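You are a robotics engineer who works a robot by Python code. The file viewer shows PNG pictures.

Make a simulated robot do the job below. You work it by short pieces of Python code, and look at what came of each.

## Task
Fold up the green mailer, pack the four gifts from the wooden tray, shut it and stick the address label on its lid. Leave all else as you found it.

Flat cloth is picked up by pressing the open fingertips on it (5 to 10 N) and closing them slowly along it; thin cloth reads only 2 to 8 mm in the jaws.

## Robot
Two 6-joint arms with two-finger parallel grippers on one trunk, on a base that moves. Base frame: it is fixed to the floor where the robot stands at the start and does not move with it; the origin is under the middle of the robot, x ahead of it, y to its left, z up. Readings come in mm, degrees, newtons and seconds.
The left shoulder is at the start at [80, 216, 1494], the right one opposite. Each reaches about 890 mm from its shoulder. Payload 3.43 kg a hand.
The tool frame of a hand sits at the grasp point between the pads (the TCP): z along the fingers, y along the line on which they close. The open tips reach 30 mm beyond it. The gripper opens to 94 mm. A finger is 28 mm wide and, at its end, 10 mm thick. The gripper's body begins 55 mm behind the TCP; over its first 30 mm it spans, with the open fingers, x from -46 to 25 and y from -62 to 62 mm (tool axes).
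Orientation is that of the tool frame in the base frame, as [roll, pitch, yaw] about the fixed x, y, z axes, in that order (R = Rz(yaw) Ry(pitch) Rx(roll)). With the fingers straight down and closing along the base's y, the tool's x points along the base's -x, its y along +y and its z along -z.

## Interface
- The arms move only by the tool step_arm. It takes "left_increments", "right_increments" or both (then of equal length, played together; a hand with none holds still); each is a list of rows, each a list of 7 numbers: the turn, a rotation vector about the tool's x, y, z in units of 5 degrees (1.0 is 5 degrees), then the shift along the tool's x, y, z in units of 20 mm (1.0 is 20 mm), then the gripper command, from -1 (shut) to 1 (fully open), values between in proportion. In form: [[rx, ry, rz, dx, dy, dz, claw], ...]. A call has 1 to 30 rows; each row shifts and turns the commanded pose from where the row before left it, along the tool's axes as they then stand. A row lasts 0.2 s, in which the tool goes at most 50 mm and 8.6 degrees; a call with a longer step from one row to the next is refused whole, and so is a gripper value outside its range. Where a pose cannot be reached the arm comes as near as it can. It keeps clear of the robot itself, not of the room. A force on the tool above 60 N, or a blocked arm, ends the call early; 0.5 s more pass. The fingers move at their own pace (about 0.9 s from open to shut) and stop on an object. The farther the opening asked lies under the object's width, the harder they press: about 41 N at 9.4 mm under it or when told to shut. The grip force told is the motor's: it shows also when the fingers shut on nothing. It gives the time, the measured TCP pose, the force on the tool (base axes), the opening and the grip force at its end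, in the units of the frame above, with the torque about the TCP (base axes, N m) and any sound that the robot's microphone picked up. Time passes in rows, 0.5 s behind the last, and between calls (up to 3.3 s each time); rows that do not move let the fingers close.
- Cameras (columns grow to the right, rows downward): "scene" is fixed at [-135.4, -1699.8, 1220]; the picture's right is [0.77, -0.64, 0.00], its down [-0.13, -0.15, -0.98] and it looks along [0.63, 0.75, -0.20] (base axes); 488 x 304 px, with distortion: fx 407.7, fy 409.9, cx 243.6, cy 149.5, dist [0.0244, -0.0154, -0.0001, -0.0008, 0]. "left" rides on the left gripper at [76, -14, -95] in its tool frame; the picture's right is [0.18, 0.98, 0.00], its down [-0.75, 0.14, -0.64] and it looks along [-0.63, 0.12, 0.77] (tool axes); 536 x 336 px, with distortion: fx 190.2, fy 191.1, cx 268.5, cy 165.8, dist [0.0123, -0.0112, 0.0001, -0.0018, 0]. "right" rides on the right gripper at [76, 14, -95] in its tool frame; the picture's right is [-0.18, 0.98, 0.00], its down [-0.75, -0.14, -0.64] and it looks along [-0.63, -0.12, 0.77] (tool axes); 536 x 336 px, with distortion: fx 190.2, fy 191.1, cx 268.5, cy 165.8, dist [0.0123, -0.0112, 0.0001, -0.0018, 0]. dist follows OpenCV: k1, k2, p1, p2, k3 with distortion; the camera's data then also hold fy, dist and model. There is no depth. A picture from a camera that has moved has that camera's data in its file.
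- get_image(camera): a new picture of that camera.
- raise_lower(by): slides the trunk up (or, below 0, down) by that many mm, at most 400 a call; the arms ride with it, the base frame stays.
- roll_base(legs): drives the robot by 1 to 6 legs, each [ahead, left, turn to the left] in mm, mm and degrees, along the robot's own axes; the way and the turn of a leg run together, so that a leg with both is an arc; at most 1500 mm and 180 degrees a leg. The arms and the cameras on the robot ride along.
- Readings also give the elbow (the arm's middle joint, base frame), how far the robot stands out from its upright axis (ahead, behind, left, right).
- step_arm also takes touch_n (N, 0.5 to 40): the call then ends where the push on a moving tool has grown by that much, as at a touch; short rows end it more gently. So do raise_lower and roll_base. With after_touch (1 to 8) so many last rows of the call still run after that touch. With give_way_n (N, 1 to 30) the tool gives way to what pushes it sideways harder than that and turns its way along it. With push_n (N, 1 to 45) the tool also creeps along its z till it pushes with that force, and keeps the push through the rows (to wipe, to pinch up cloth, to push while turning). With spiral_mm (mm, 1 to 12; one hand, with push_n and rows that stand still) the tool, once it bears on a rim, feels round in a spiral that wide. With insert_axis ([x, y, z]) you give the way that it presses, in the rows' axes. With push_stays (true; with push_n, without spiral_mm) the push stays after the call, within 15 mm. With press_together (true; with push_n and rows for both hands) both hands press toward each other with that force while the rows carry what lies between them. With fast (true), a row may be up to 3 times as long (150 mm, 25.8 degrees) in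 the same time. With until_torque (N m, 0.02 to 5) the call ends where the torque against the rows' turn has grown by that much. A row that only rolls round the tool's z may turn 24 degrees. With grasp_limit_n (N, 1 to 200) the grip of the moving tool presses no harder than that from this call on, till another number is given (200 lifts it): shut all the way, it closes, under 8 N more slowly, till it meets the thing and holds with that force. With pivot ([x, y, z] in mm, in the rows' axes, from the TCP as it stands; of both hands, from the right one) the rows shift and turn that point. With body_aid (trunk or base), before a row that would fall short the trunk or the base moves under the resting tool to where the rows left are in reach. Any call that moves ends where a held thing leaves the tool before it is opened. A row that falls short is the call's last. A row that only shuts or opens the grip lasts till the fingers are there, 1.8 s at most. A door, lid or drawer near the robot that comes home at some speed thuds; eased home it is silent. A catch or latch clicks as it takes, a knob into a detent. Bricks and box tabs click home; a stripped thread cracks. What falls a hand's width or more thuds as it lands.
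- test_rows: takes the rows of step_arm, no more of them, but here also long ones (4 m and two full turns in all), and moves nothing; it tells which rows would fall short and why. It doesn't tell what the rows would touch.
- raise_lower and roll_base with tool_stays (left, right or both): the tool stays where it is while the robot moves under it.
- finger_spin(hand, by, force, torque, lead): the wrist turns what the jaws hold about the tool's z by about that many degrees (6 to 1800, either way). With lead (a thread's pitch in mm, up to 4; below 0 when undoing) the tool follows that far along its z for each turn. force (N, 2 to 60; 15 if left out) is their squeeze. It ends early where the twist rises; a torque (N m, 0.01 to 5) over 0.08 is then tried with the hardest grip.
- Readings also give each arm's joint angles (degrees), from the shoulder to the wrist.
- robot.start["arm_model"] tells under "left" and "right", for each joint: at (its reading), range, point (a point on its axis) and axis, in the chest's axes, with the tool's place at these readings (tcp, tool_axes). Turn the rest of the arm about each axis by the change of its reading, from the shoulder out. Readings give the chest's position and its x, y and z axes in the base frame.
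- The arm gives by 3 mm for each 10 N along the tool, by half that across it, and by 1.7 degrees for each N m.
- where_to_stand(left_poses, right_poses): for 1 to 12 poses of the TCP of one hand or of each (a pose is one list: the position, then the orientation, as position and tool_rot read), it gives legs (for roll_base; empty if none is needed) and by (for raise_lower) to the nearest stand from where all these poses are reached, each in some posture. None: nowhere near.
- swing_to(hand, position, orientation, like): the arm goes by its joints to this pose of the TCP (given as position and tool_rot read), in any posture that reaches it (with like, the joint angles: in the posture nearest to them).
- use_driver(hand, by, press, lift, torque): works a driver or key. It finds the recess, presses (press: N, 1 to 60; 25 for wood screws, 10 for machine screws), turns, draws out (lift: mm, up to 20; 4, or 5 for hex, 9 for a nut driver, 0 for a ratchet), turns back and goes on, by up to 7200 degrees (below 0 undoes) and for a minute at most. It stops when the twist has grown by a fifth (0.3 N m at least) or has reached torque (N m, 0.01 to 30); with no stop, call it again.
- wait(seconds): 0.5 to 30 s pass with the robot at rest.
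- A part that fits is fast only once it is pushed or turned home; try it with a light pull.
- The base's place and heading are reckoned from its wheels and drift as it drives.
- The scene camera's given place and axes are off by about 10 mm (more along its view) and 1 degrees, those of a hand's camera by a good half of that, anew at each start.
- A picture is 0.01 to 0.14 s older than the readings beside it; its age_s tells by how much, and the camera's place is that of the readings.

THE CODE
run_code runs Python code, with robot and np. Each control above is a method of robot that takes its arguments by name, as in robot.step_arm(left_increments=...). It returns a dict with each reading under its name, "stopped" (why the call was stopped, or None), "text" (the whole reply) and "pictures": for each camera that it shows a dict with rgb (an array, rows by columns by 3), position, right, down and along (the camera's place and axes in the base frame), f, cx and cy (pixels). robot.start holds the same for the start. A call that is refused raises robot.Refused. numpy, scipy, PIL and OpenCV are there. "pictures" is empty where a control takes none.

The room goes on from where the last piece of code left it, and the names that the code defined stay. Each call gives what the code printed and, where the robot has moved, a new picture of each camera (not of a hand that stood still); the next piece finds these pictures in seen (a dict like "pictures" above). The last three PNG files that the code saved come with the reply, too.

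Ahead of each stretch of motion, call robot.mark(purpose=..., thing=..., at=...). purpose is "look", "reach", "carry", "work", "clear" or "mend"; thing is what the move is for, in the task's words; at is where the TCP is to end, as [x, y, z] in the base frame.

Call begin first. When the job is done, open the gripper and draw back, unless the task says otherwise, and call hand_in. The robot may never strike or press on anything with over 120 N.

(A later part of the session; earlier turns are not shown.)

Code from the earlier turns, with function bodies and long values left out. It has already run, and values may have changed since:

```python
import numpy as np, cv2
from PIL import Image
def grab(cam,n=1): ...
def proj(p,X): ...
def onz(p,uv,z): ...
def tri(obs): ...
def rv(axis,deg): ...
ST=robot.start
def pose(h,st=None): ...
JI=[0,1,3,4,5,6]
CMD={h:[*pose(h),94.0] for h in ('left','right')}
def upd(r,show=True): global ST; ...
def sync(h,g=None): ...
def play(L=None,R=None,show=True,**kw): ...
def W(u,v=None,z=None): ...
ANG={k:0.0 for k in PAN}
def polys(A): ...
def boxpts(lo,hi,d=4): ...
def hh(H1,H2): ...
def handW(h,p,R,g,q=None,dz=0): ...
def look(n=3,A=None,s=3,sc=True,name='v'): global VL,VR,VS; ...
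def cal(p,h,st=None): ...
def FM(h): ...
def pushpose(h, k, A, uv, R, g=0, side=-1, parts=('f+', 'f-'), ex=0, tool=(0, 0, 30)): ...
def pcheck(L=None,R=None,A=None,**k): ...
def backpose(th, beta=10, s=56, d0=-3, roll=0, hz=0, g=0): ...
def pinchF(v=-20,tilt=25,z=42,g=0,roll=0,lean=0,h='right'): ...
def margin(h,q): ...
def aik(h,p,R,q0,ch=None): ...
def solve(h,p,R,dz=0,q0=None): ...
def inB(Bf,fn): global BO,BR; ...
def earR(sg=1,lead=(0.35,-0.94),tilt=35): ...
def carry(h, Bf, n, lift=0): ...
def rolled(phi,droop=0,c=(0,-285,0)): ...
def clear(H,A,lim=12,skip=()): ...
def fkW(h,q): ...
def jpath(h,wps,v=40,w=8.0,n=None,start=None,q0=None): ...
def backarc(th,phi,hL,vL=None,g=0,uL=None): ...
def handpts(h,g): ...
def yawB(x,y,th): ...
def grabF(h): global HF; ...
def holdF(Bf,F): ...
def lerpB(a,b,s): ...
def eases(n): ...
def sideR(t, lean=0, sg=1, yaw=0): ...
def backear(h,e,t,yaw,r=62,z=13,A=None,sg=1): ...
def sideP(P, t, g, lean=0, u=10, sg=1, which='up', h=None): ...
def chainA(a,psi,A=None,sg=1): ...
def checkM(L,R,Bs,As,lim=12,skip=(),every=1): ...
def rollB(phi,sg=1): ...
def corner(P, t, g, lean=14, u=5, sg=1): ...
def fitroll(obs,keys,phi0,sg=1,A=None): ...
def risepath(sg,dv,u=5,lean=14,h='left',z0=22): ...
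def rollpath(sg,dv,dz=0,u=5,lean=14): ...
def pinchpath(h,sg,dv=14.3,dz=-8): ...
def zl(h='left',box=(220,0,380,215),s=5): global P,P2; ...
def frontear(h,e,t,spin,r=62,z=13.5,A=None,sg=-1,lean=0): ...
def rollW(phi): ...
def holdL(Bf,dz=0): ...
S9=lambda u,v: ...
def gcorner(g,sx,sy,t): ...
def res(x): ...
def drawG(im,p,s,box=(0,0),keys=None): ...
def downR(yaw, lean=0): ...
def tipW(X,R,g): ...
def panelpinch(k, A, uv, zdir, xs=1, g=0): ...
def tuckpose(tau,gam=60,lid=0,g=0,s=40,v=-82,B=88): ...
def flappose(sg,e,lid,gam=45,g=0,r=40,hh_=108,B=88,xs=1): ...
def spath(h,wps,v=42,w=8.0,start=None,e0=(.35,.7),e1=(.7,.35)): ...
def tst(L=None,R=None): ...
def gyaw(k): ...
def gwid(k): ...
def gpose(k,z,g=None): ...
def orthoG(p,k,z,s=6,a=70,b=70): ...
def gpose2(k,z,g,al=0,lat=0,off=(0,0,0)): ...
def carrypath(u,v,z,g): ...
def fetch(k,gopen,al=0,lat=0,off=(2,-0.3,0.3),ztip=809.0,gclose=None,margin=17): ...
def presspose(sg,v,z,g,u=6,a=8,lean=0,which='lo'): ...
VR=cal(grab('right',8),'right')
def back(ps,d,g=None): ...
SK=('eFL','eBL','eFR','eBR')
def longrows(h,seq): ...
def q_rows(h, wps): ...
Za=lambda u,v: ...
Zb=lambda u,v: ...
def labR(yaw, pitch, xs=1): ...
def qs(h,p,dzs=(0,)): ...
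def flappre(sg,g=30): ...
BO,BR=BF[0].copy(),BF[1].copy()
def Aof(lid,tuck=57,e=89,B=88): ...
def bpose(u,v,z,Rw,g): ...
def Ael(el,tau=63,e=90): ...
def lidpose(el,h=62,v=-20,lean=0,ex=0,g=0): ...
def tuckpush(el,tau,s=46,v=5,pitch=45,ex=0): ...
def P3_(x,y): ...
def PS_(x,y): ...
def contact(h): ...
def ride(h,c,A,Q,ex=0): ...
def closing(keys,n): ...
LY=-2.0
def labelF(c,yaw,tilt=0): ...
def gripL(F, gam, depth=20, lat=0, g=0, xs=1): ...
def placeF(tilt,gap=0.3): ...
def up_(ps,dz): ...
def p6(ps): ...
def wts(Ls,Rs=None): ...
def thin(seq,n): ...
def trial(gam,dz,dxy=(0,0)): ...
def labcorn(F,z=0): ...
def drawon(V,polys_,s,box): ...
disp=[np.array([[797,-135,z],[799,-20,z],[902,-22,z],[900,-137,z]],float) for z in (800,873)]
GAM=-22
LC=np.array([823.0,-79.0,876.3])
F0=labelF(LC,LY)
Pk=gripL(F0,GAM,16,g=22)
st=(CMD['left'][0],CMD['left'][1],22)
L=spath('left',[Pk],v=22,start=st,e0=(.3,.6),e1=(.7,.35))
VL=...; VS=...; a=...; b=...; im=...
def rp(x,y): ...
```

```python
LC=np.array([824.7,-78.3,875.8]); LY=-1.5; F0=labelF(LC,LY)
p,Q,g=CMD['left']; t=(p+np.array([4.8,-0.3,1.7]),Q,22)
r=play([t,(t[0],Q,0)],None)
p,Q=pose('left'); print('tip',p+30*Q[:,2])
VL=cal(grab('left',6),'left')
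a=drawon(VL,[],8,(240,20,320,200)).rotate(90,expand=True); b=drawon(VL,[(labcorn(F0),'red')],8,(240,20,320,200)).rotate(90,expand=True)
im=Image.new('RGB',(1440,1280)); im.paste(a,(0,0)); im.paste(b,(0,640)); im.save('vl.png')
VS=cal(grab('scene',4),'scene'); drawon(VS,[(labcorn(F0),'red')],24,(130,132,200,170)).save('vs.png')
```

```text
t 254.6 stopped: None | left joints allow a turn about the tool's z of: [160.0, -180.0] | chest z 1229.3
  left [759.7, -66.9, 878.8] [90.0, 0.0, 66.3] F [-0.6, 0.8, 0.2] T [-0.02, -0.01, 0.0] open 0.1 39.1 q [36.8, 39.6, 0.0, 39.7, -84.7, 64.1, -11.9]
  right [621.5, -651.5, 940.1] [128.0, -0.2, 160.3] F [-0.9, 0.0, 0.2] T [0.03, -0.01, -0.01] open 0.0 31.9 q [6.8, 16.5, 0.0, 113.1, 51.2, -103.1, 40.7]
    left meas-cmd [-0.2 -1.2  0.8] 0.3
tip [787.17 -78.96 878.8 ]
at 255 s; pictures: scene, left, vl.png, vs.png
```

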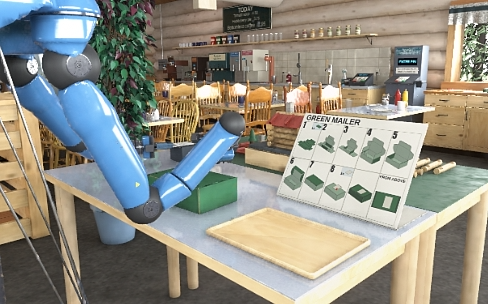

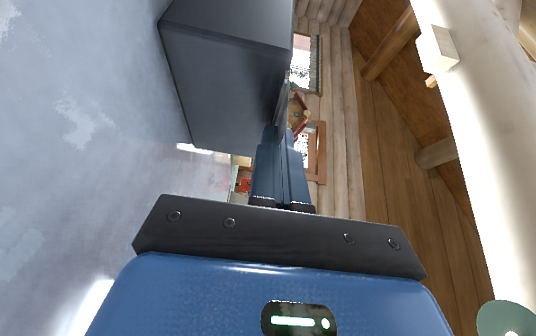

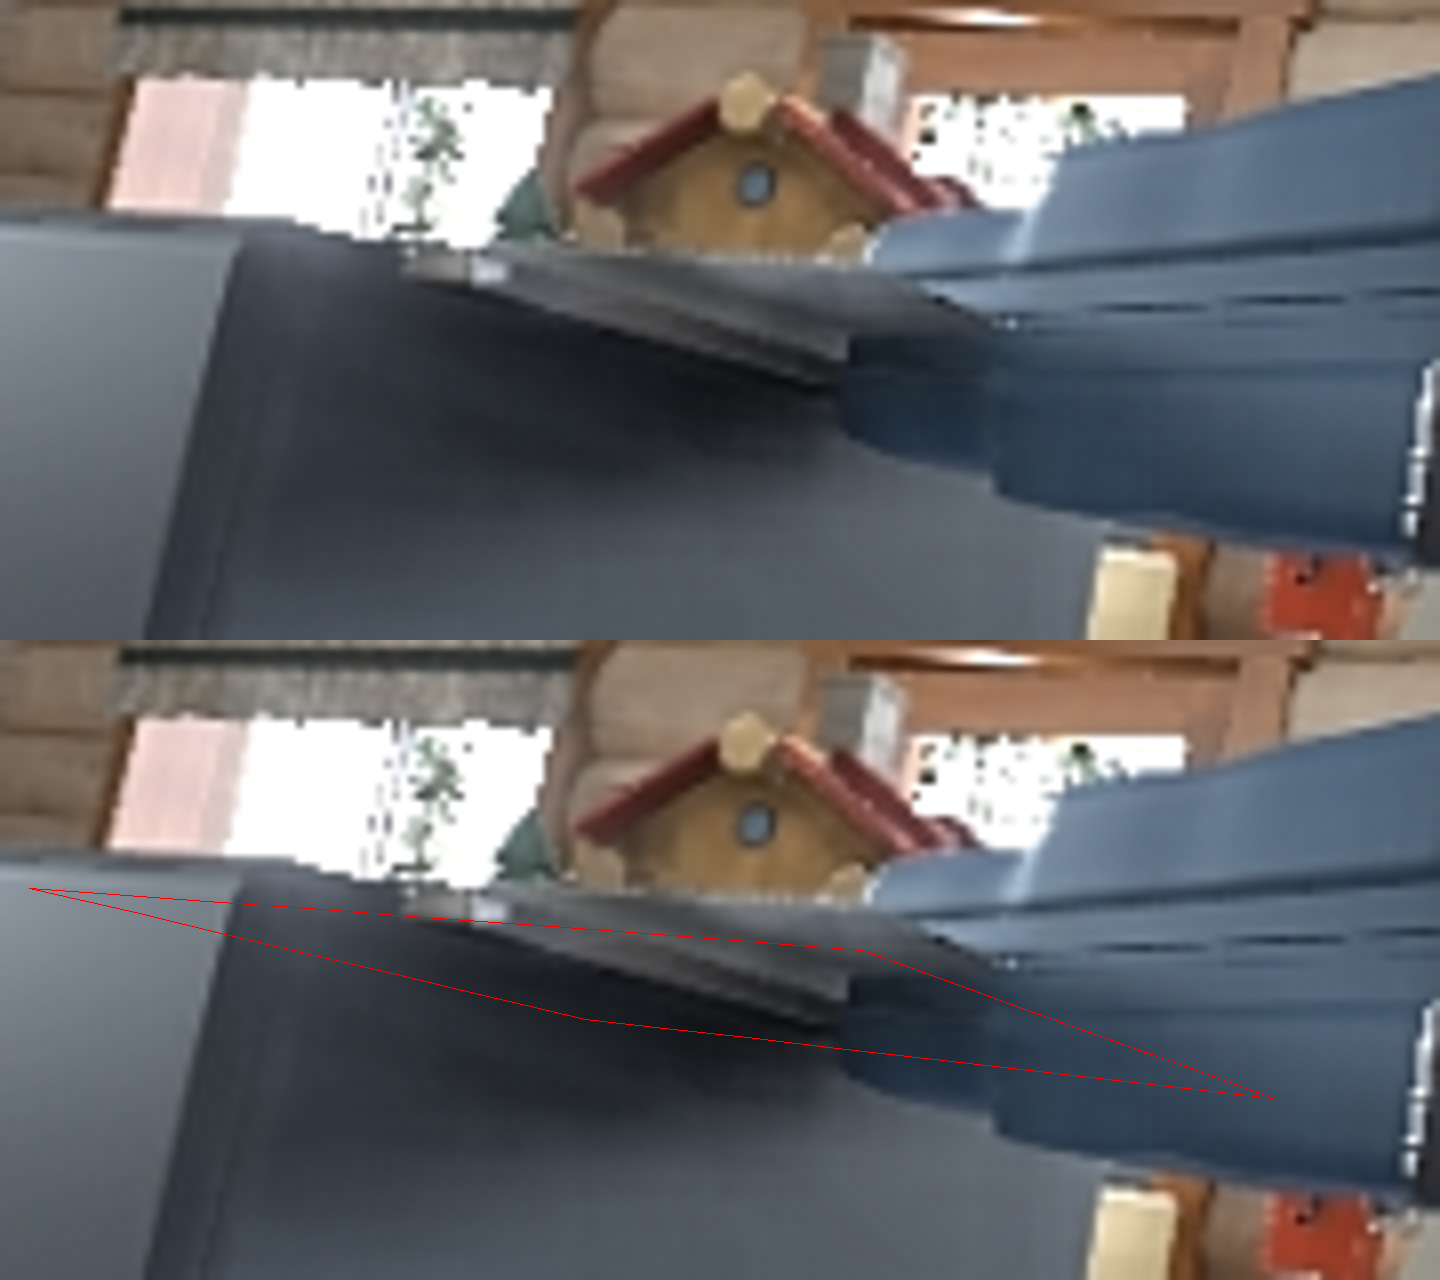

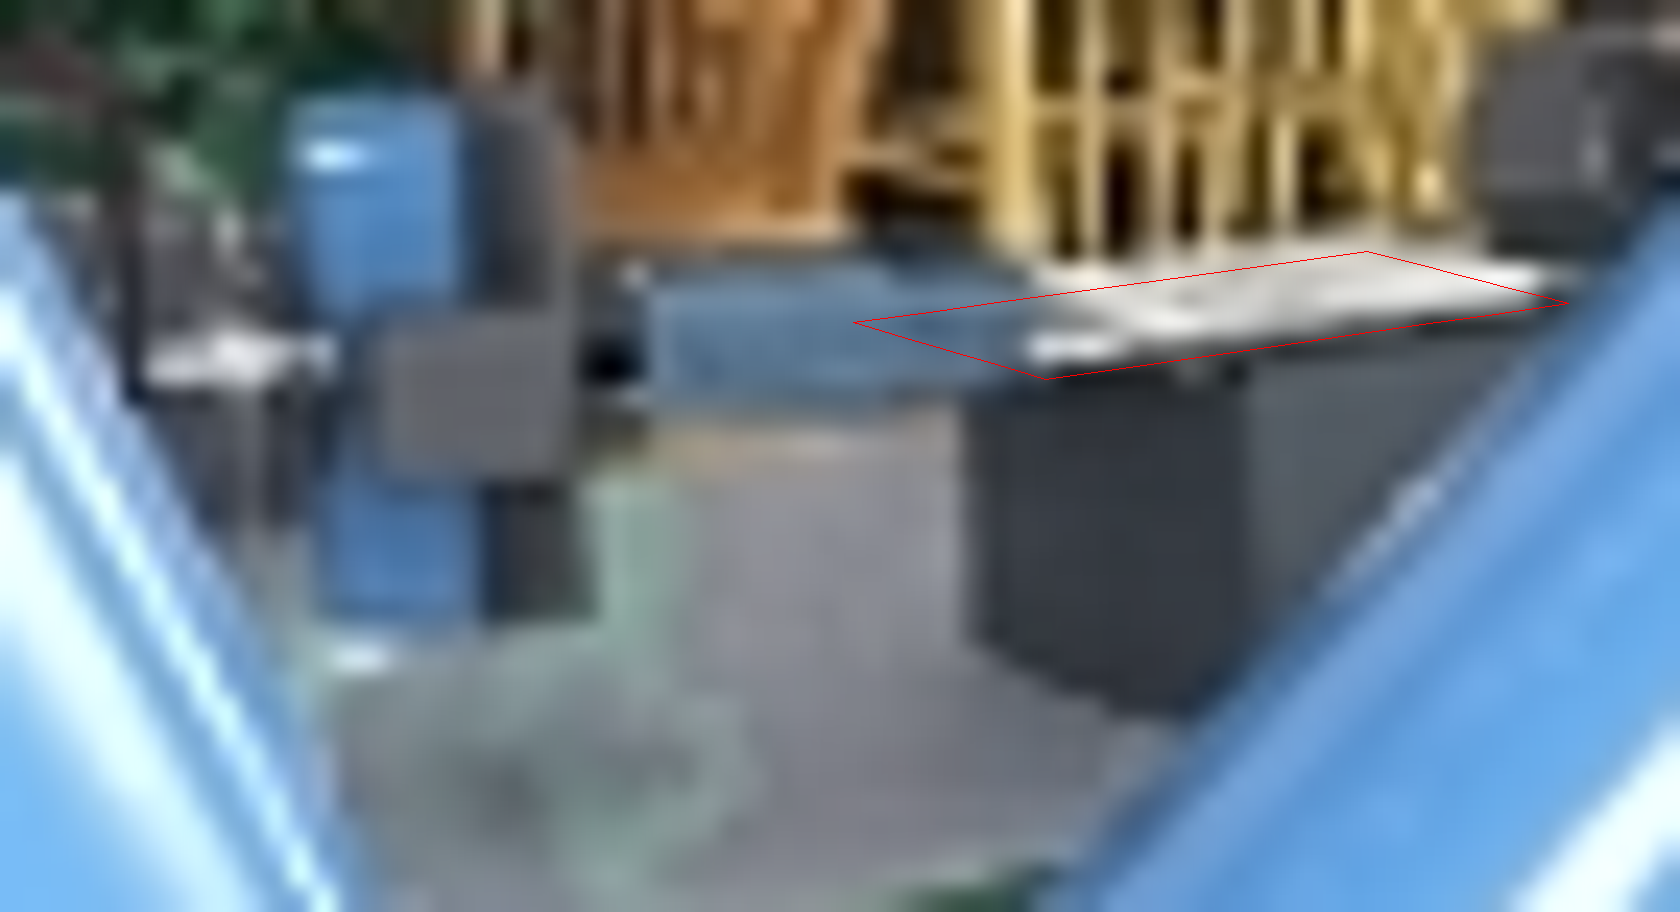

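```python
p,Q=pose('left')
Fh=(Q.T@(np.array([LC[0]+0.5,LC[1],p[2]])-p),Q.T@rv((0,0,1),LY))   # label in the tool frame
def labOf(ps): return (ps[0]+ps[1]@Fh[0],ps[1]@Fh[1])
def handOf(F,g=0):
    R=F[1]@Fh[1].T; return (F[0]-R@Fh[0],R,g)
print(Fh[0].round(1),'tip in label axes',(Fh[1].T@(np.array([0,0,30.])-Fh[0])).round(1))
UC=1.0
def placeF(tilt,gap=0.3,du=0,dv=0,dy=0):
    Rl=BR@rv((0,0,1),dy)@rv((0,1,0),tilt); far=W(56.5+UC+du,dv,79.6+gap); return (far-Rl@np.array([56.5,0,0]),Rl)
lift=(CMD['left'][0]+[-25,0,38],CMD['left'][1],0)
qa=solve('left',lift[0],lift[1])[0]
prep=handOf(placeF(11,42,0,25)); qb=solve('left',prep[0],prep[1],0,np.array([-50,-14,0,125,-51,-48,-37.]))[0]
print(qa.round(),qb.round())
HR=handW('right',*CMD['right'],np.array(ST['right_joint angles']))
dispP=boxpts((797,-138,800),(905,-18,877),6)
for s_ in np.linspace(0,1,13):
    q=qa+s_*(qb-qa); p,Q=fkW('left',q); H=handW('left',p,Q,0,q); Cn=labcorn(labOf((p,Q)))
    H['label']=np.vstack([np.linspace(a,b,10) for a,b in zip(Cn,np.roll(Cn,-1,0))]); A_=np.vstack(list(H.values()))
    print(q[JI].round(),p.round(),'label z',Cn[:,2].min().round(),Cn[:,2].max().round(),clear(H,ANG,45,SK),'disp',hh(H,{'d':dispP}),'right',hh(H,HR))
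```

```text
[15.9 -0.  64.6] tip in label axes [-38.   -1.7   0. ]
[ 38.  33.   0.  58. -90.  66.   1.] [-51. -16.   0. 133. -46. -50. -45.]
[ 38.  33.  58. -90.  66.   1.] [735. -66. 916.] label z 916.0 916.0 {} disp 38.9 right 466.6
[ 31.  29.  64. -87.  56.  -3.] [ 764. -126.  928.] label z 928.0 941.0 {'arm:table': 44.5} disp 43.3 right 437.1
[ 24.  25.  70. -83.  46.  -7.] [ 781. -187.  941.] label z 941.0 964.0 {'arm:table': 34.1} disp 53.4 right 404.0
[ 16.  21.  77. -79.  37. -10.] [ 785. -248.  954.] label z 955.0 984.0 {'arm:table': 25.7} disp 74.3 right 356.3
[  9.  17.  83. -76.  27. -14.] [ 778. -305.  964.] label z 967.0 999.0 {'arm:table': 19.2} disp 101.0 right 297.7
[  1.  13.  89. -72.  18. -18.] [ 762. -357.  973.] label z 974.0 1011.0 {'arm:table': 14.2} disp 149.1 right 240.2
[ -6.   9.  95. -68.   8. -22.] [ 738. -405.  978.] label z 978.0 1016.0 {'arm:table': 10.3} disp 203.3 right 186.0
[-14.   5. 102. -65.  -2. -26.] [ 707. -446.  979.] label z 979.0 1014.0 {'body:B': 27.7, 'body:lid': 29.8, 'body:dL': 29.8, 'body:Lo': 27.3, 'body:Li': 28.2, 'wrist:B': 40.8, 'wrist:lid': 39.5, 'wrist:dL': 39.5, 'wrist:Lo': 31.0, 'wrist:Li': 35.3, 'arm:F': 38.8, 'arm:Lo': 35.4, 'arm:Li': 40.7, 'arm:table': 8.4} disp 258.1 right 137.3
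[-21.   1. 108. -61. -11. -30.] [ 672. -482.  978.] label z 976.0 1006.0 {'body:B': 37.0, 'body:lid': 30.1, 'body:dL': 30.1, 'body:Lo': 29.7, 'body:Li': 29.9, 'wrist:F': 20.7, 'wrist:lid': 21.1, 'wrist:dL': 21.1, 'wrist:tuck': 24.5, 'wrist:Lo': 15.9, 'wrist:Li': 18.7, 'arm:F': 24.4, 'arm:lid': 30.0, 'arm:dL': 31.8, 'arm:tuck': 30.8, 'arm:Lo': 22.2, 'arm:Li': 26.6, 'arm:table': 14.5} disp 311.2 right 97.6
[-29.  -4. 114. -57. -21. -34.] [ 632. -513.  973.] label z 970.0 992.0 {'body:lid': 30.6, 'body:dL': 30.6, 'body:Lo': 31.1, 'body:Li': 30.4, 'wrist:F': 28.5, 'wrist:lid': 28.5, 'wrist:dL': 30.2, 'wrist:tuck': 28.7, 'wrist:Lo': 26.6, 'wrist:Li': 28.0, 'arm:F': 43.9, 'arm:Lo': 41.8, 'arm:table': 40.5} disp 339.0 right 81.1
[-36.  -8. 120. -53. -30. -37.] [ 588. -537.  965.] label z 963.0 972.0 {'body:F': 39.7, 'body:lid': 31.9, 'body:dL': 33.9, 'body:tuck': 36.9, 'body:Lo': 38.6, 'body:Li': 35.9, 'wrist:F': 42.8, 'wrist:lid': 40.8, 'wrist:tuck': 40.8} disp 368.0 right 54.7
[-43. -12. 127. -50. -40. -41.] [ 541. -556.  956.] label z 944.0 958.0 {'body:F': 34.7, 'body:lid': 31.4, 'body:dL': 43.1, 'body:tuck': 32.5} disp 399.1 right 36.5
[-51. -16. 133. -46. -50. -45.] [ 492. -569.  946.] label z 923.0 944.0 {'body:F': 43.3, 'body:lid': 44.3, 'body:tuck': 44.3, 'label:lid': 42.0} disp 432.1 right 21.0
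at 255 s; pictures: none, as the robot has not moved
```

```python
for UPZ in (100,140):
    print('up',UPZ)
    qa=np.array(ST['left_joint angles'])
    prep=handOf(placeF(11,45,0,30)); qb=solve('left',prep[0],prep[1],UPZ,np.array([-50,-14,0,110,-60,-48,-20.]))[0]
    HR=handW('right',CMD['right'][0]+[0,0,UPZ],CMD['right'][1],0,np.array(ST['right_joint angles']),UPZ)
    for s_ in np.linspace(0,1,11):
        q=qa+s_*(qb-qa); p,Q=fkW('left',q); p=p+[0,0,UPZ]; H=handW('left',p,Q,0,q,UPZ); Cn=labcorn(labOf((p,Q)))
        H['label']=np.vstack([np.linspace(a,b,10) for a,b in zip(Cn,np.roll(Cn,-1,0))])
        c_=clear(H,ANG,70,SK); 
        print(q[JI].round(),p.round(),'label z',Cn[:,2].min().round(),Cn[:,2].max().round(),min(c_.items(),key=lambda t:t[1]) if c_ else '','disp',hh(H,{'d':dispP}),'right',hh(H,HR))
    dn=lambda ps:(ps[0]-[0,0,UPZ],ps[1],0)
    Pp=handOf(placeF(11))
    Lt=thin(jpath('left',[dn(prep)],q0=qa) if False else [(*fkW('left',qa+s_*(qb-qa)),0) for s_ in np.linspace(0,1,25)[1:]],24)+[dn(prep),dn(Pp),dn(back(Pp,28))]
    print(qs('left',dn(Pp))); tst(Lt,None)
```

```text
up 100
[ 37.  40.  40. -85.  64. -12.] [758. -66. 978.] label z 978.0 978.0  disp 91.1 right 466.6
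[ 28.  34.  48. -82.  54. -13.] [ 789. -143.  966.] label z 966.0 970.0  disp 65.8 right 425.3
[ 19.  28.  55. -80.  44. -14.] [ 802. -221.  958.] label z 957.0 964.0  disp 63.3 right 383.8
[ 11.  22.  63. -78.  34. -16.] [ 799. -297.  951.] label z 951.0 959.0  disp 80.9 right 322.1
[  2.  16.  71. -75.  23. -17.] [ 781. -367.  947.] label z 947.0 955.0  disp 137.0 right 251.4
[ -7.  10.  79. -73.  13. -18.] [ 749. -428.  945.] label z 945.0 951.0 ('body:Lo', 43.3) disp 204.8 right 186.0
[-15.   4.  87. -71.   3. -19.] [ 707. -479.  944.] label z 943.0 947.0 ('body:lid', 14.8) disp 271.8 right 130.9
[-24.  -2.  95. -68.  -7. -20.] [ 657. -519.  943.] label z 941.0 944.0 ('body:lid', 17.1) disp 335.0 right 97.0
[-33.  -8. 102. -66. -17. -22.] [ 603. -546.  944.] label z 936.0 945.0 ('body:lid', 19.9) disp 375.2 right 79.0
[-41. -14. 110. -64. -28. -23.] [ 547. -561.  946.] label z 930.0 946.0 ('body:lid', 24.7) disp 403.7 right 79.4
[-50. -20. 118. -61. -38. -24.] [ 491. -564.  949.] label z 926.0 947.0 ('label:lid', 45.0) disp 428.4 right 92.0
[-54, -15, 107, -72, -39, -11]      
every row is in reach
up 140
[ 37.  40.  40. -85.  64. -12.] [ 758.  -66. 1018.] label z 1018.0 1018.0  disp 124.9 right 466.6
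[ 28.  34.  47. -83.  54. -12.] [ 787. -145.  999.] label z 998.0 999.0  disp 92.4 right 425.3
[ 19.  28.  54. -82.  44. -12.] [ 800. -224.  982.] label z 982.0 983.0  disp 84.2 right 384.2
[ 11.  22.  61. -80.  34. -12.] [ 796. -301.  969.] label z 968.0 969.0  disp 95.9 right 322.7
[  2.  16.  68. -79.  24. -12.] [ 777. -372.  959.] label z 957.0 958.0  disp 146.4 right 255.0
[ -7.  10.  75. -77.  15. -12.] [ 745. -434.  951.] label z 947.0 951.0 ('body:Lo', 44.8) disp 211.4 right 194.9
[-15.   4.  82. -76.   5. -13.] [ 702. -485.  945.] label z 939.0 946.0 ('body:Lo', 23.2) disp 276.9 right 147.2
[-24.  -2.  89. -75.  -5. -13.] [ 653. -524.  943.] label z 933.0 943.0 ('body:lid', 19.6) disp 338.9 right 116.0
[-33.  -8.  97. -73. -15. -13.] [ 599. -550.  942.] label z 928.0 942.0 ('body:lid', 20.7) disp 381.1 right 115.1
[-41. -14. 104. -72. -25. -13.] [ 545. -563.  944.] label z 926.0 944.0 ('body:lid', 24.8) disp 407.3 right 119.8
[-50. -19. 111. -70. -35. -13.] [ 491. -564.  949.] label z 926.0 947.0 ('label:lid', 45.0) disp 428.4 right 129.2
[-54, -14, 99, -81, -37, 0]         
every row is in reach
at 255 s; pictures: scene
```

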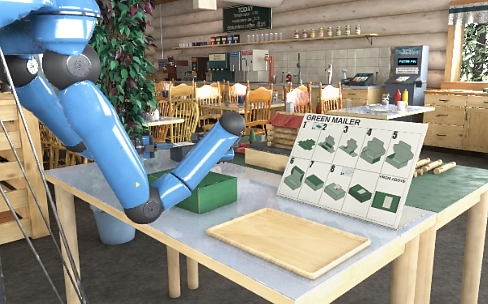

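```python
UPZ=100
qa=np.array(ST['left_joint angles'])
prep=handOf(placeF(8,80,-8,45)); qb=solve('left',prep[0],prep[1],UPZ,np.array([-50,-14,0,110,-60,-48,-20.]))[0]
HR=handW('right',CMD['right'][0]+[0,0,UPZ],CMD['right'][1],0,np.array(ST['right_joint angles']),UPZ)
ok=True
for s_ in np.linspace(0,1,11):
    q=qa+s_*(qb-qa); p,Q=fkW('left',q); p=p+[0,0,UPZ]; H=handW('left',p,Q,0,q,UPZ); Cn=labcorn(labOf((p,Q)))
    H['label']=np.vstack([np.linspace(a,b,10) for a,b in zip(Cn,np.roll(Cn,-1,0))])
    c_=clear(H,ANG,70,SK); m=min(list(c_.values())+[hh(H,{'d':dispP}),hh(H,HR)]); ok&=m>35
    print(q[JI].round(),p.round(),'label x max',Cn[:,0].max().round(),'z',Cn[:,2].min().round(),min(c_.items(),key=lambda t:t[1]) if c_ else '',hh(H,{'d':dispP}),hh(H,HR))
print(ok)
if ok:
    robot.mark(purpose='carry',thing='address label',at=prep[0].round().tolist())
    r=upd(robot.raise_lower(by=UPZ)); sync('left'); sync('right')
    if not r['stopped']:
        pp6=p6(prep)
        r=upd(robot.swing_to(hand='left',position=pp6[:3],orientation=pp6[3:],like=qb.round(1).tolist())); sync('left'); sync('right')
    look()
    Fl=labOf(pose('left')); lidP=W(polys(ANG)['lid']+[0,0,1.1])
    drawon(VR,[(labcorn(Fl),'red'),(lidP,'yellow')],3,(0,0,536,336)).save('vr.png')
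    drawon(VL,[(labcorn(Fl),'red'),(lidP,'yellow')],3,(0,0,536,336)).save('vl.png')
    drawon(VS,[(labcorn(Fl),'red'),(lidP,'yellow')],8,(90,100,290,230)).save('vs.png')
```

```text
[ 37.  40.  40. -85.  64. -12.] [758. -66. 978.] label x max 881.0 z 978.0  91.1 466.6
[ 28.  33.  48. -82.  54. -13.] [ 788. -143.  967.] label x max 910.0 z 966.0  66.6 425.2
[ 19.  27.  56. -80.  44. -15.] [ 800. -222.  959.] label x max 924.0 z 958.0  65.6 384.1
[ 11.  21.  65. -78.  33. -16.] [ 795. -298.  954.] label x max 920.0 z 953.0  86.3 318.9
[  2.  15.  73. -76.  23. -17.] [ 774. -368.  953.] label x max 900.0 z 952.0  143.0 247.3
[ -7.   9.  82. -74.  13. -19.] [ 741. -428.  953.] label x max 867.0 z 953.0 ('body:Lo', 43.5) 211.3 181.2
[-15.   2.  90. -71.   3. -20.] [ 697. -478.  955.] label x max 824.0 z 956.0 ('body:lid', 23.4) 278.3 125.8
[-24.  -4.  98. -69.  -7. -21.] [ 645. -515.  959.] label x max 773.0 z 959.0 ('body:lid', 30.1) 341.2 96.9
[-33. -10. 107. -67. -18. -23.] [ 590. -539.  964.] label x max 718.0 z 962.0 ('body:lid', 38.3) 375.9 66.9
[-42. -16. 115. -65. -28. -24.] [ 534. -550.  970.] label x max 662.0 z 961.0 ('body:lid', 47.0) 403.2 63.9
[-50. -23. 123. -63. -38. -25.] [ 480. -551.  978.] label x max 607.0 z 961.0  426.6 72.9
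False
at 255 s; pictures: none, as the robot has not moved
```

```python
robot.mark(purpose='carry',thing='address label',at=handOf(placeF(11))[0].round().tolist())
r=upd(robot.raise_lower(by=UPZ)); sync('left'); sync('right')
look()
Fl=labOf(pose('left')); lidP=W(polys(ANG)['lid']+[0,0,1.1])
drawon(VL,[(labcorn(Fl),'red')],8,(220,0,340,180)).rotate(90,expand=True).save('vl.png')
drawon(VS,[(labcorn(Fl),'red')],16,(120,100,220,170)).save('vs.png')
qa=np.array(ST['left_joint angles'],float)
prep=handOf(placeF(11,28,0,6)); qb=solve('left',prep[0],prep[1],0,np.array([-50,-14,0,110,-60,-48,-20.]))[0]
def fromq(q): return (*fkW('left',q),0)
m1=fromq(qa+0.4*(qb-qa)+[0,-8,0,20,0,0,0]); m2=fromq(qa+0.75*(qb-qa)+[0,-5,0,15,0,0,0])
L=jpath('left',[m1,m2,prep],v=44,w=8)
q=qa.copy(); HR=handW('right',*CMD['right'],np.array(ST['right_joint angles']))
for ps in L:
    q,e=solve('left',ps[0],ps[1],0,q); H=handW('left',*ps,q); Cn=labcorn(labOf(ps)); H['label']=np.vstack([np.linspace(a,b,10) for a,b in zip(Cn,np.roll(Cn,-1,0))])
    c_=clear(H,ANG,70,SK); print(q[JI].round(),ps[0].round(),'label x',Cn[:,0].max().round(),'z',Cn[:,2].min().round(),Cn[:,2].max().round(),min(c_.items(),key=lambda t:t[1]) if c_ else '',hh(H,{'d':dispP}),hh(H,HR))
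print(len(L),tst(L,None))
```

```text
t 256.3 stopped: None |  | chest z 1327.5
  left [758.4, -67.6, 977.5] [90.0, 0.0, 66.3] F [0.5, 0.3, 0.1] T [0.02, -0.01, -0.03] open 0.1 38.6 q [36.8, 39.3, 0.0, 40.5, -85.0, 64.1, -11.4]
  right [620.6, -651.9, 1040.3] [128.0, -0.2, 160.3] F [0.4, -0.8, -0.4] T [0.0, 0.0, -0.01] open 0.0 31.4 q [6.9, 16.5, 0.0, 113.3, 51.2, -103.2, 40.8]
[ 35.  37.  45. -85.  62. -11.] [766. -88. 980.] label x 888.0 z 979.0 984.0  91.0 455.2
[ 30.  32.  53. -84.  57. -12.] [ 776. -129.  986.] label x 898.0 z 985.0 997.0  86.9 435.5
[ 26.  28.  60. -83.  52. -12.] [ 782. -172.  994.] label x 904.0 z 992.0 1010.0  87.5 416.2
[ 21.  24.  67. -82.  46. -13.] [ 783. -214. 1002.] label x 905.0 z 1000.0 1023.0  96.5 393.5
[ 17.  20.  73. -81.  41. -13.] [ 779. -257. 1010.] label x 901.0 z 1008.0 1034.0  121.1 350.6
[ 12.  17.  78. -80.  35. -13.] [ 771. -299. 1017.] label x 893.0 z 1017.0 1045.0  137.0 307.2
[  7.  13.  84. -79.  29. -14.] [ 759. -339. 1024.] label x 880.0 z 1024.0 1053.0  163.5 263.6
[  1.   9.  89. -77.  23. -14.] [ 742. -379. 1029.] label x 864.0 z 1031.0 1059.0  197.0 220.4
[ -4.   6.  94. -76.  17. -15.] [ 721. -417. 1035.] label x 843.0 z 1036.0 1065.0  234.9 178.5
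[-11.   2.  99. -75.  10. -15.] [ 697. -452. 1040.] label x 819.0 z 1041.0 1071.0  275.3 139.4
[-17.  -1. 104. -74.   2. -16.] [ 669. -485. 1043.] label x 792.0 z 1042.0 1072.0  316.8 104.8
[-24.  -5. 107. -72.  -6. -16.] [ 638. -515. 1038.] label x 763.0 z 1036.0 1063.0  357.6 68.7
[-31.  -8. 110. -71. -14. -17.] [ 607. -540. 1021.] label x 733.0 z 1018.0 1037.0  393.4 34.4
[-37. -11. 111. -69. -21. -17.] [ 577. -559.  997.] label x 704.0 z 994.0 1003.0 ('body:lid', 64.2) 408.5 30.7
[-44. -13. 112. -68. -29. -18.] [ 544. -574.  972.] label x 672.0 z 961.0 975.0 ('body:lid', 46.5) 423.3 46.3
[-50. -16. 113. -66. -36. -19.] [ 511. -585.  946.] label x 638.0 z 926.0 946.0 ('body:lid', 30.1) 438.8 81.4
[-53. -17. 113. -66. -40. -19.] [ 495. -588.  932.] label x 621.0 z 909.0 930.0 ('label:lid', 28.0) 446.5 102.5
every row is in reach
17 True
at 256 s; pictures: scene, right, left, vr.png, vl.png, vs.png
```

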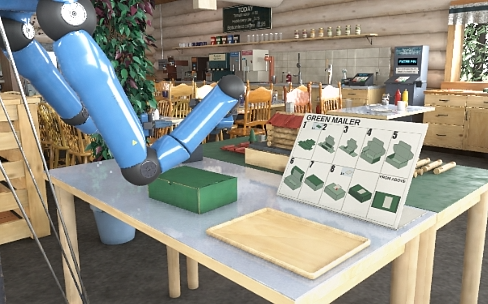

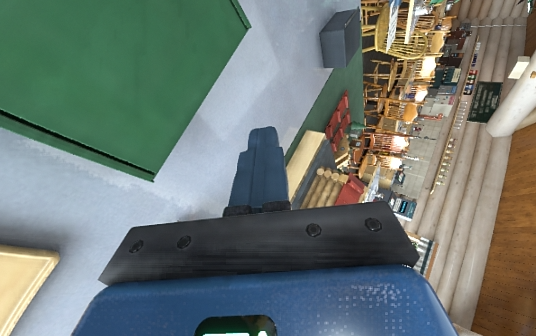

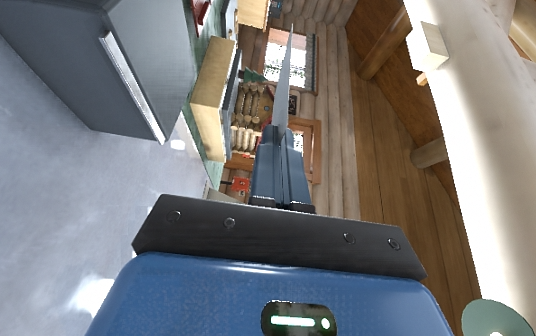

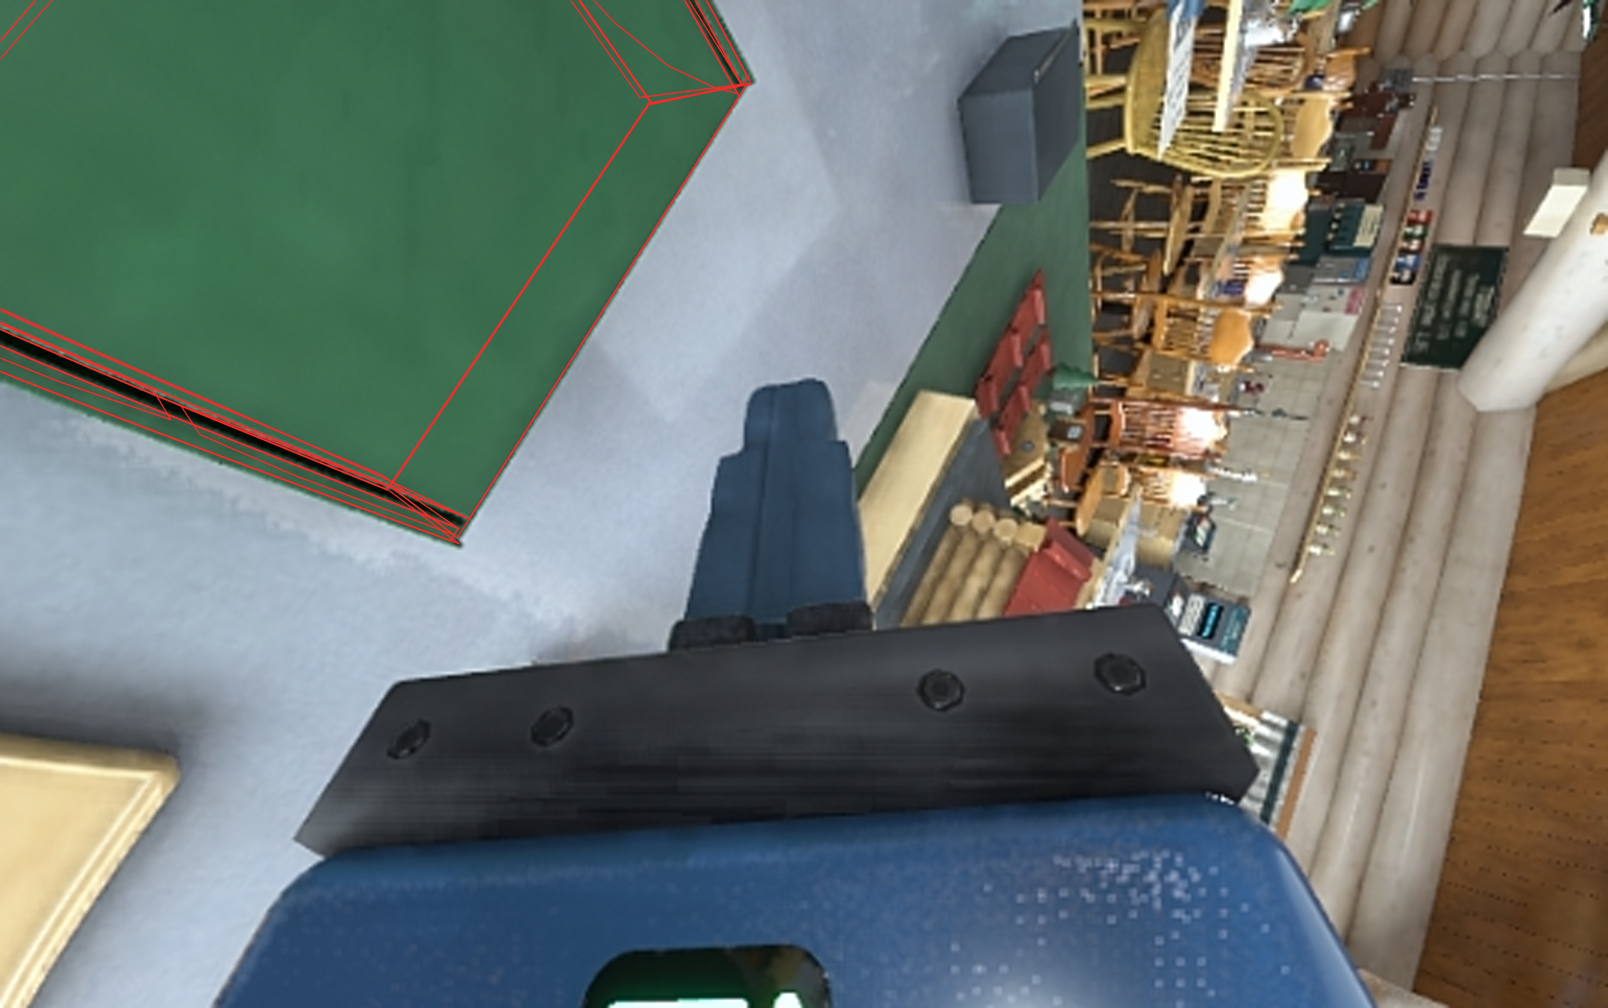

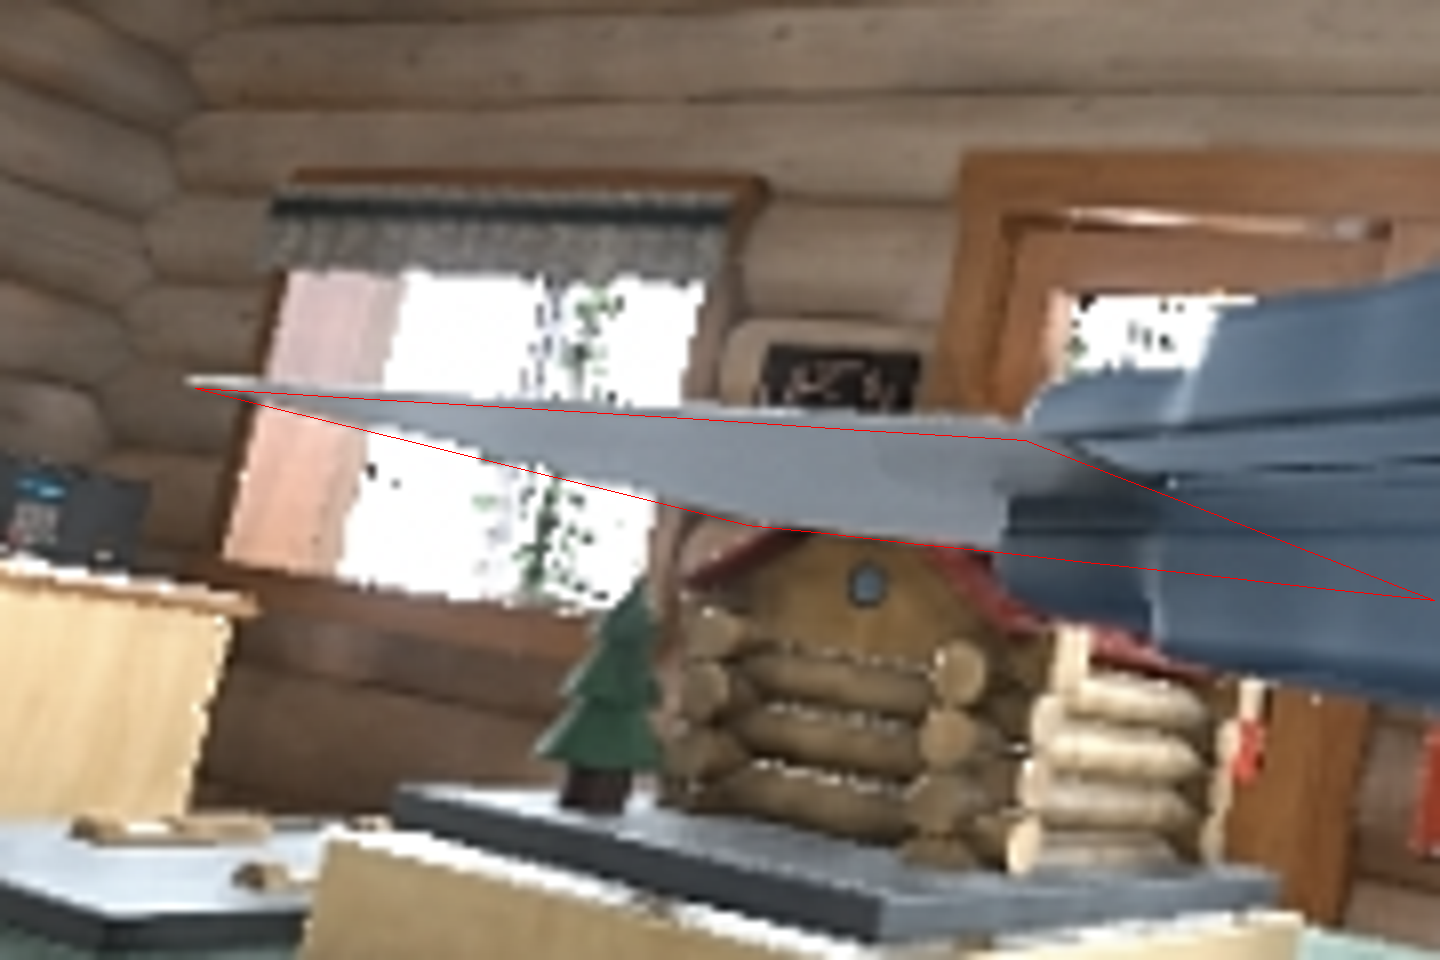

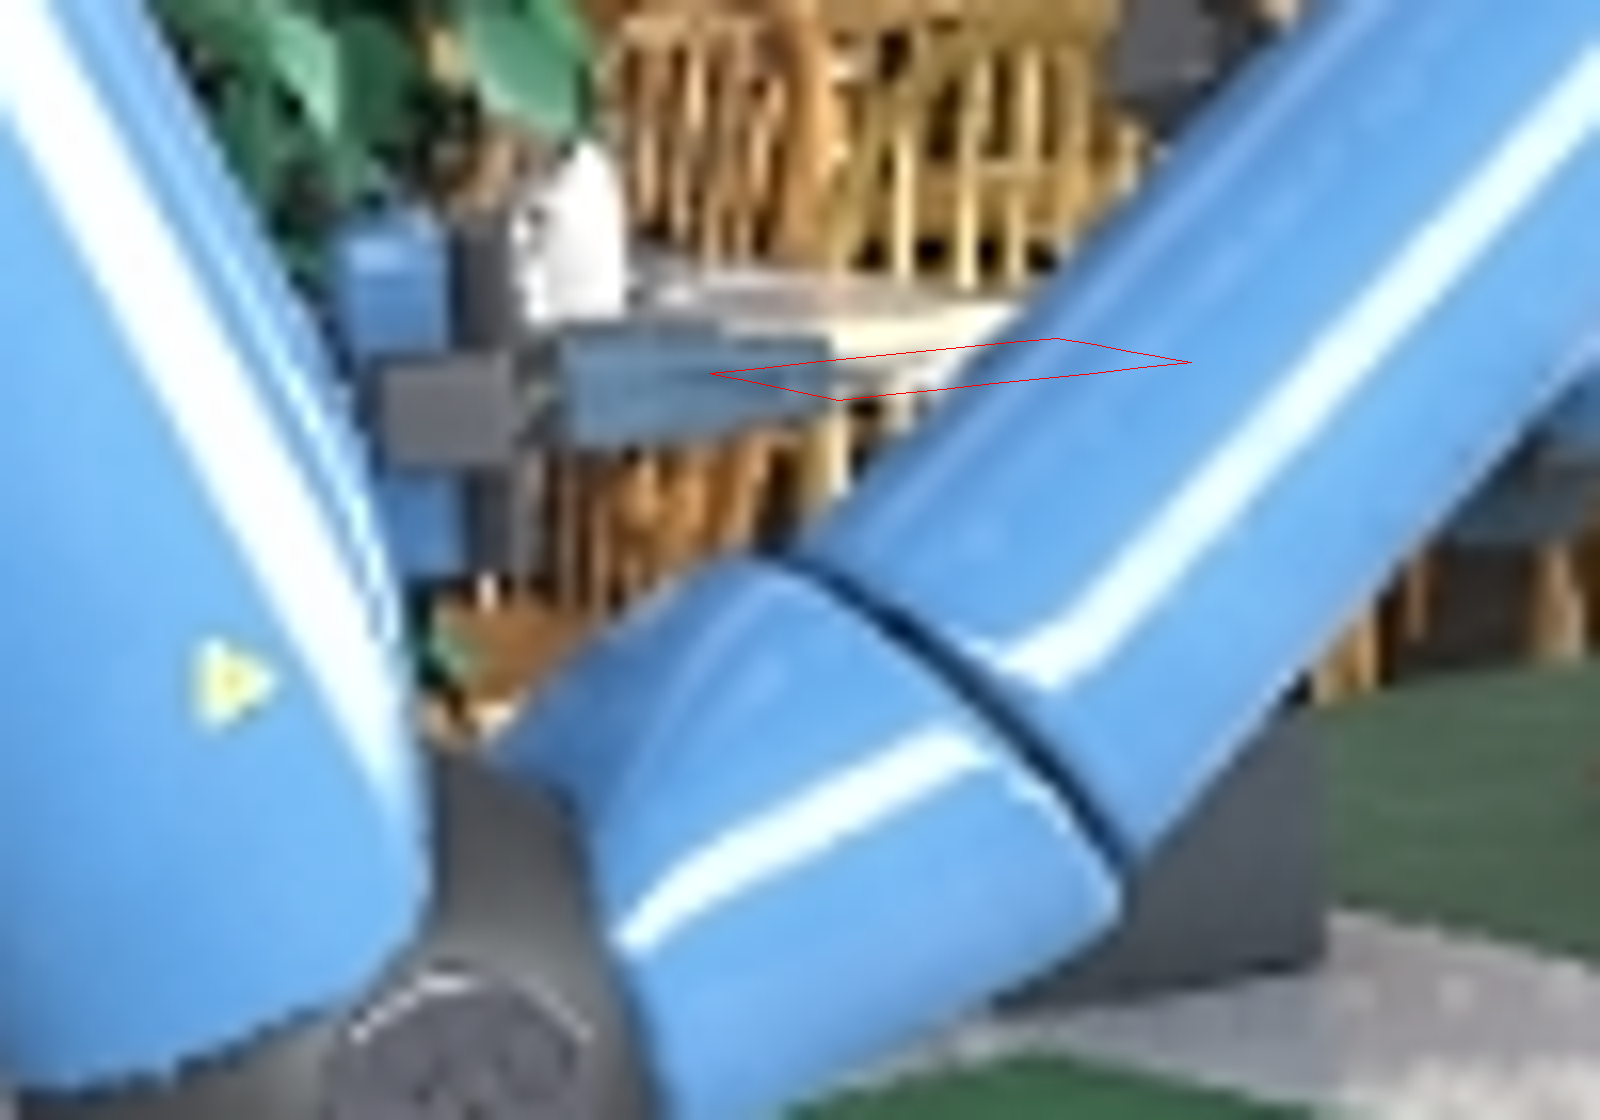

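```python
m1=fromq(qa+0.4*(qb-qa)+[0,-9,0,17,0,0,0]); m2=fromq(qa+0.75*(qb-qa)+[0,-7,0,11,0,0,0])
L=jpath('left',[m1,m2,prep],v=44,w=8)
q=qa.copy(); mn=[]
for ps in L:
    q,e=solve('left',ps[0],ps[1],0,q); H=handW('left',*ps,q); Cn=labcorn(labOf(ps)); H['label']=np.vstack([np.linspace(a,b,10) for a,b in zip(Cn,np.roll(Cn,-1,0))])
    c_=clear(H,ANG,70,SK); mn.append(min(list(c_.values())+[hh(H,{'d':dispP}),hh(H,HR)]))
    print(q[JI].round(),ps[0].round(),'label x',Cn[:,0].max().round(),'z',Cn[:,2].min().round(),Cn[:,2].max().round(),min(c_.items(),key=lambda t:t[1]) if c_ else '',hh(H,{'d':dispP}),hh(H,HR))
if min(mn)>24 and tst(L,None):
    r=play(L,None)
    look()
    Fl=labOf(pose('left')); lidP=W(polys(ANG)['lid']+[0,0,1.1])
    drawon(VR,[(labcorn(Fl),'red'),(lidP,'yellow')],3,(0,0,536,336)).save('vr.png')
    drawon(VL,[(labcorn(Fl),'red'),(lidP,'yellow')],3,(0,0,536,336)).save('vl.png')
    drawon(VS,[(labcorn(Fl),'red'),(lidP,'yellow')],8,(90,100,290,230)).save('vs.png')
```

```text
[ 35.  36.  45. -85.  62. -11.] [765. -88. 977.] label x 888.0 z 977.0 980.0  88.5 455.1
[ 30.  32.  52. -84.  57. -12.] [ 775. -131.  979.] label x 897.0 z 977.0 987.0  82.7 435.2
[ 26.  28.  59. -83.  51. -12.] [ 780. -174.  981.] label x 902.0 z 979.0 994.0  79.7 415.6
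[ 21.  23.  65. -82.  46. -13.] [ 780. -218.  984.] label x 903.0 z 982.0 1001.0  87.5 390.5
[ 16.  19.  71. -81.  40. -13.] [ 776. -261.  987.] label x 899.0 z 986.0 1007.0  107.3 346.6
[ 11.  15.  77. -80.  35. -13.] [ 767. -304.  990.] label x 890.0 z 990.0 1012.0  124.2 302.4
[  6.  12.  82. -78.  28. -14.] [ 753. -346.  992.] label x 876.0 z 993.0 1014.0  153.5 258.2
[  0.   8.  87. -77.  22. -14.] [ 735. -385.  993.] label x 859.0 z 994.0 1014.0  189.5 214.8
[ -5.   4.  91. -76.  15. -15.] [ 712. -423.  991.] label x 837.0 z 992.0 1011.0 ('body:Lo', 64.0) 229.3 173.8
[-12.  -0.  96. -75.   8. -15.] [ 686. -457.  987.] label x 811.0 z 987.0 1005.0 ('body:Lo', 48.5) 271.3 137.7
[-18.  -4. 100. -73.   1. -16.] [ 656. -489.  981.] label x 782.0 z 981.0 995.0 ('body:Lo', 44.8) 314.0 107.3
[-25.  -7. 103. -72.  -8. -16.] [ 623. -517.  974.] label x 750.0 z 972.0 982.0 ('body:Lo', 40.4) 355.2 80.0
[-33. -11. 107. -70. -16. -17.] [ 589. -542.  964.] label x 716.0 z 961.0 967.0 ('body:lid', 36.0) 380.8 64.4
[-41. -13. 110. -68. -26. -18.] [ 552. -564.  953.] label x 680.0 z 941.0 954.0 ('body:lid', 28.6) 407.1 68.6
[-49. -16. 112. -67. -35. -18.] [ 515. -581.  939.] label x 641.0 z 920.0 939.0 ('body:lid', 23.1) 433.4 88.4
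[-53. -17. 113. -66. -40. -19.] [ 495. -588.  932.] label x 621.0 z 909.0 930.0 ('label:lid', 28.0) 446.5 102.5
at 256 s; pictures: none, as the robot has not moved
```

```python
prep=handOf(placeF(11,34,0,6)); qb=solve('left',prep[0],prep[1],0,qb)[0]
m1=fromq(qa+0.4*(qb-qa)+[0,-9,0,17,0,0,0]); m2=fromq(qa+0.75*(qb-qa)+[0,-7,0,11,0,0,0])
L=jpath('left',[m1,m2,prep],v=44,w=8)
q=qa.copy(); mn=[]
for ps in L:
    q,e=solve('left',ps[0],ps[1],0,q); H=handW('left',*ps,q); Cn=labcorn(labOf(ps)); H['label']=np.vstack([np.linspace(a,b,10) for a,b in zip(Cn,np.roll(Cn,-1,0))])
    c_=clear(H,ANG,70,SK); mn.append(min(list(c_.values())+[hh(H,{'d':dispP}),hh(H,HR)]))
print(mn)
if min(mn)>24 and tst(L,None):
    r=play(L,None)
    look()
    Fl=labOf(pose('left')); lidP=W(polys(ANG)['lid']+[0,0,1.1])
    drawon(VR,[(labcorn(Fl),'red'),(lidP,'yellow')],3,(0,0,536,336)).save('vr.png')
    drawon(VL,[(labcorn(Fl),'red'),(lidP,'yellow')],3,(0,0,536,336)).save('vl.png')
    drawon(VS,[(labcorn(Fl),'red'),(lidP,'yellow')],8,(90,100,290,230)).save('vs.png')
```

```text
[88.7, 83.1, 80.5, 88.4, 109.1, 126.1, 155.2, 191.3, 67.3, 52.6, 49.4, 45.4, 41.4, 34.5, 28.4, 34.0]
every row is in reach
t 260.6 stopped: None | left joints allow a turn about the tool's z of: [150.0, -190.0] | chest z 1327.6
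  left [494.2, -585.4, 938.9] [99.8, 4.1, 76.9] F [-0.2, -0.3, -0.4] T [0.0, 0.01, -0.01] open 0.1 38.5 q [-53.2, -16.9, 0.0, 114.4, -64.9, -40.1, -20.1]
  right [619.2, -650.8, 1039.9] [127.9, -0.2, 160.3] F [0.1, 0.4, 0.3] T [0.04, 0.06, -0.04] open 0.0 32.0 q [6.8, 16.6, 0.0, 113.4, 51.2, -103.3, 41.0]
    left meas-cmd [-0.9  2.4  0.9] 0.4
at 261 s; pictures: scene, left, vr.png, vl.png, vs.png
```

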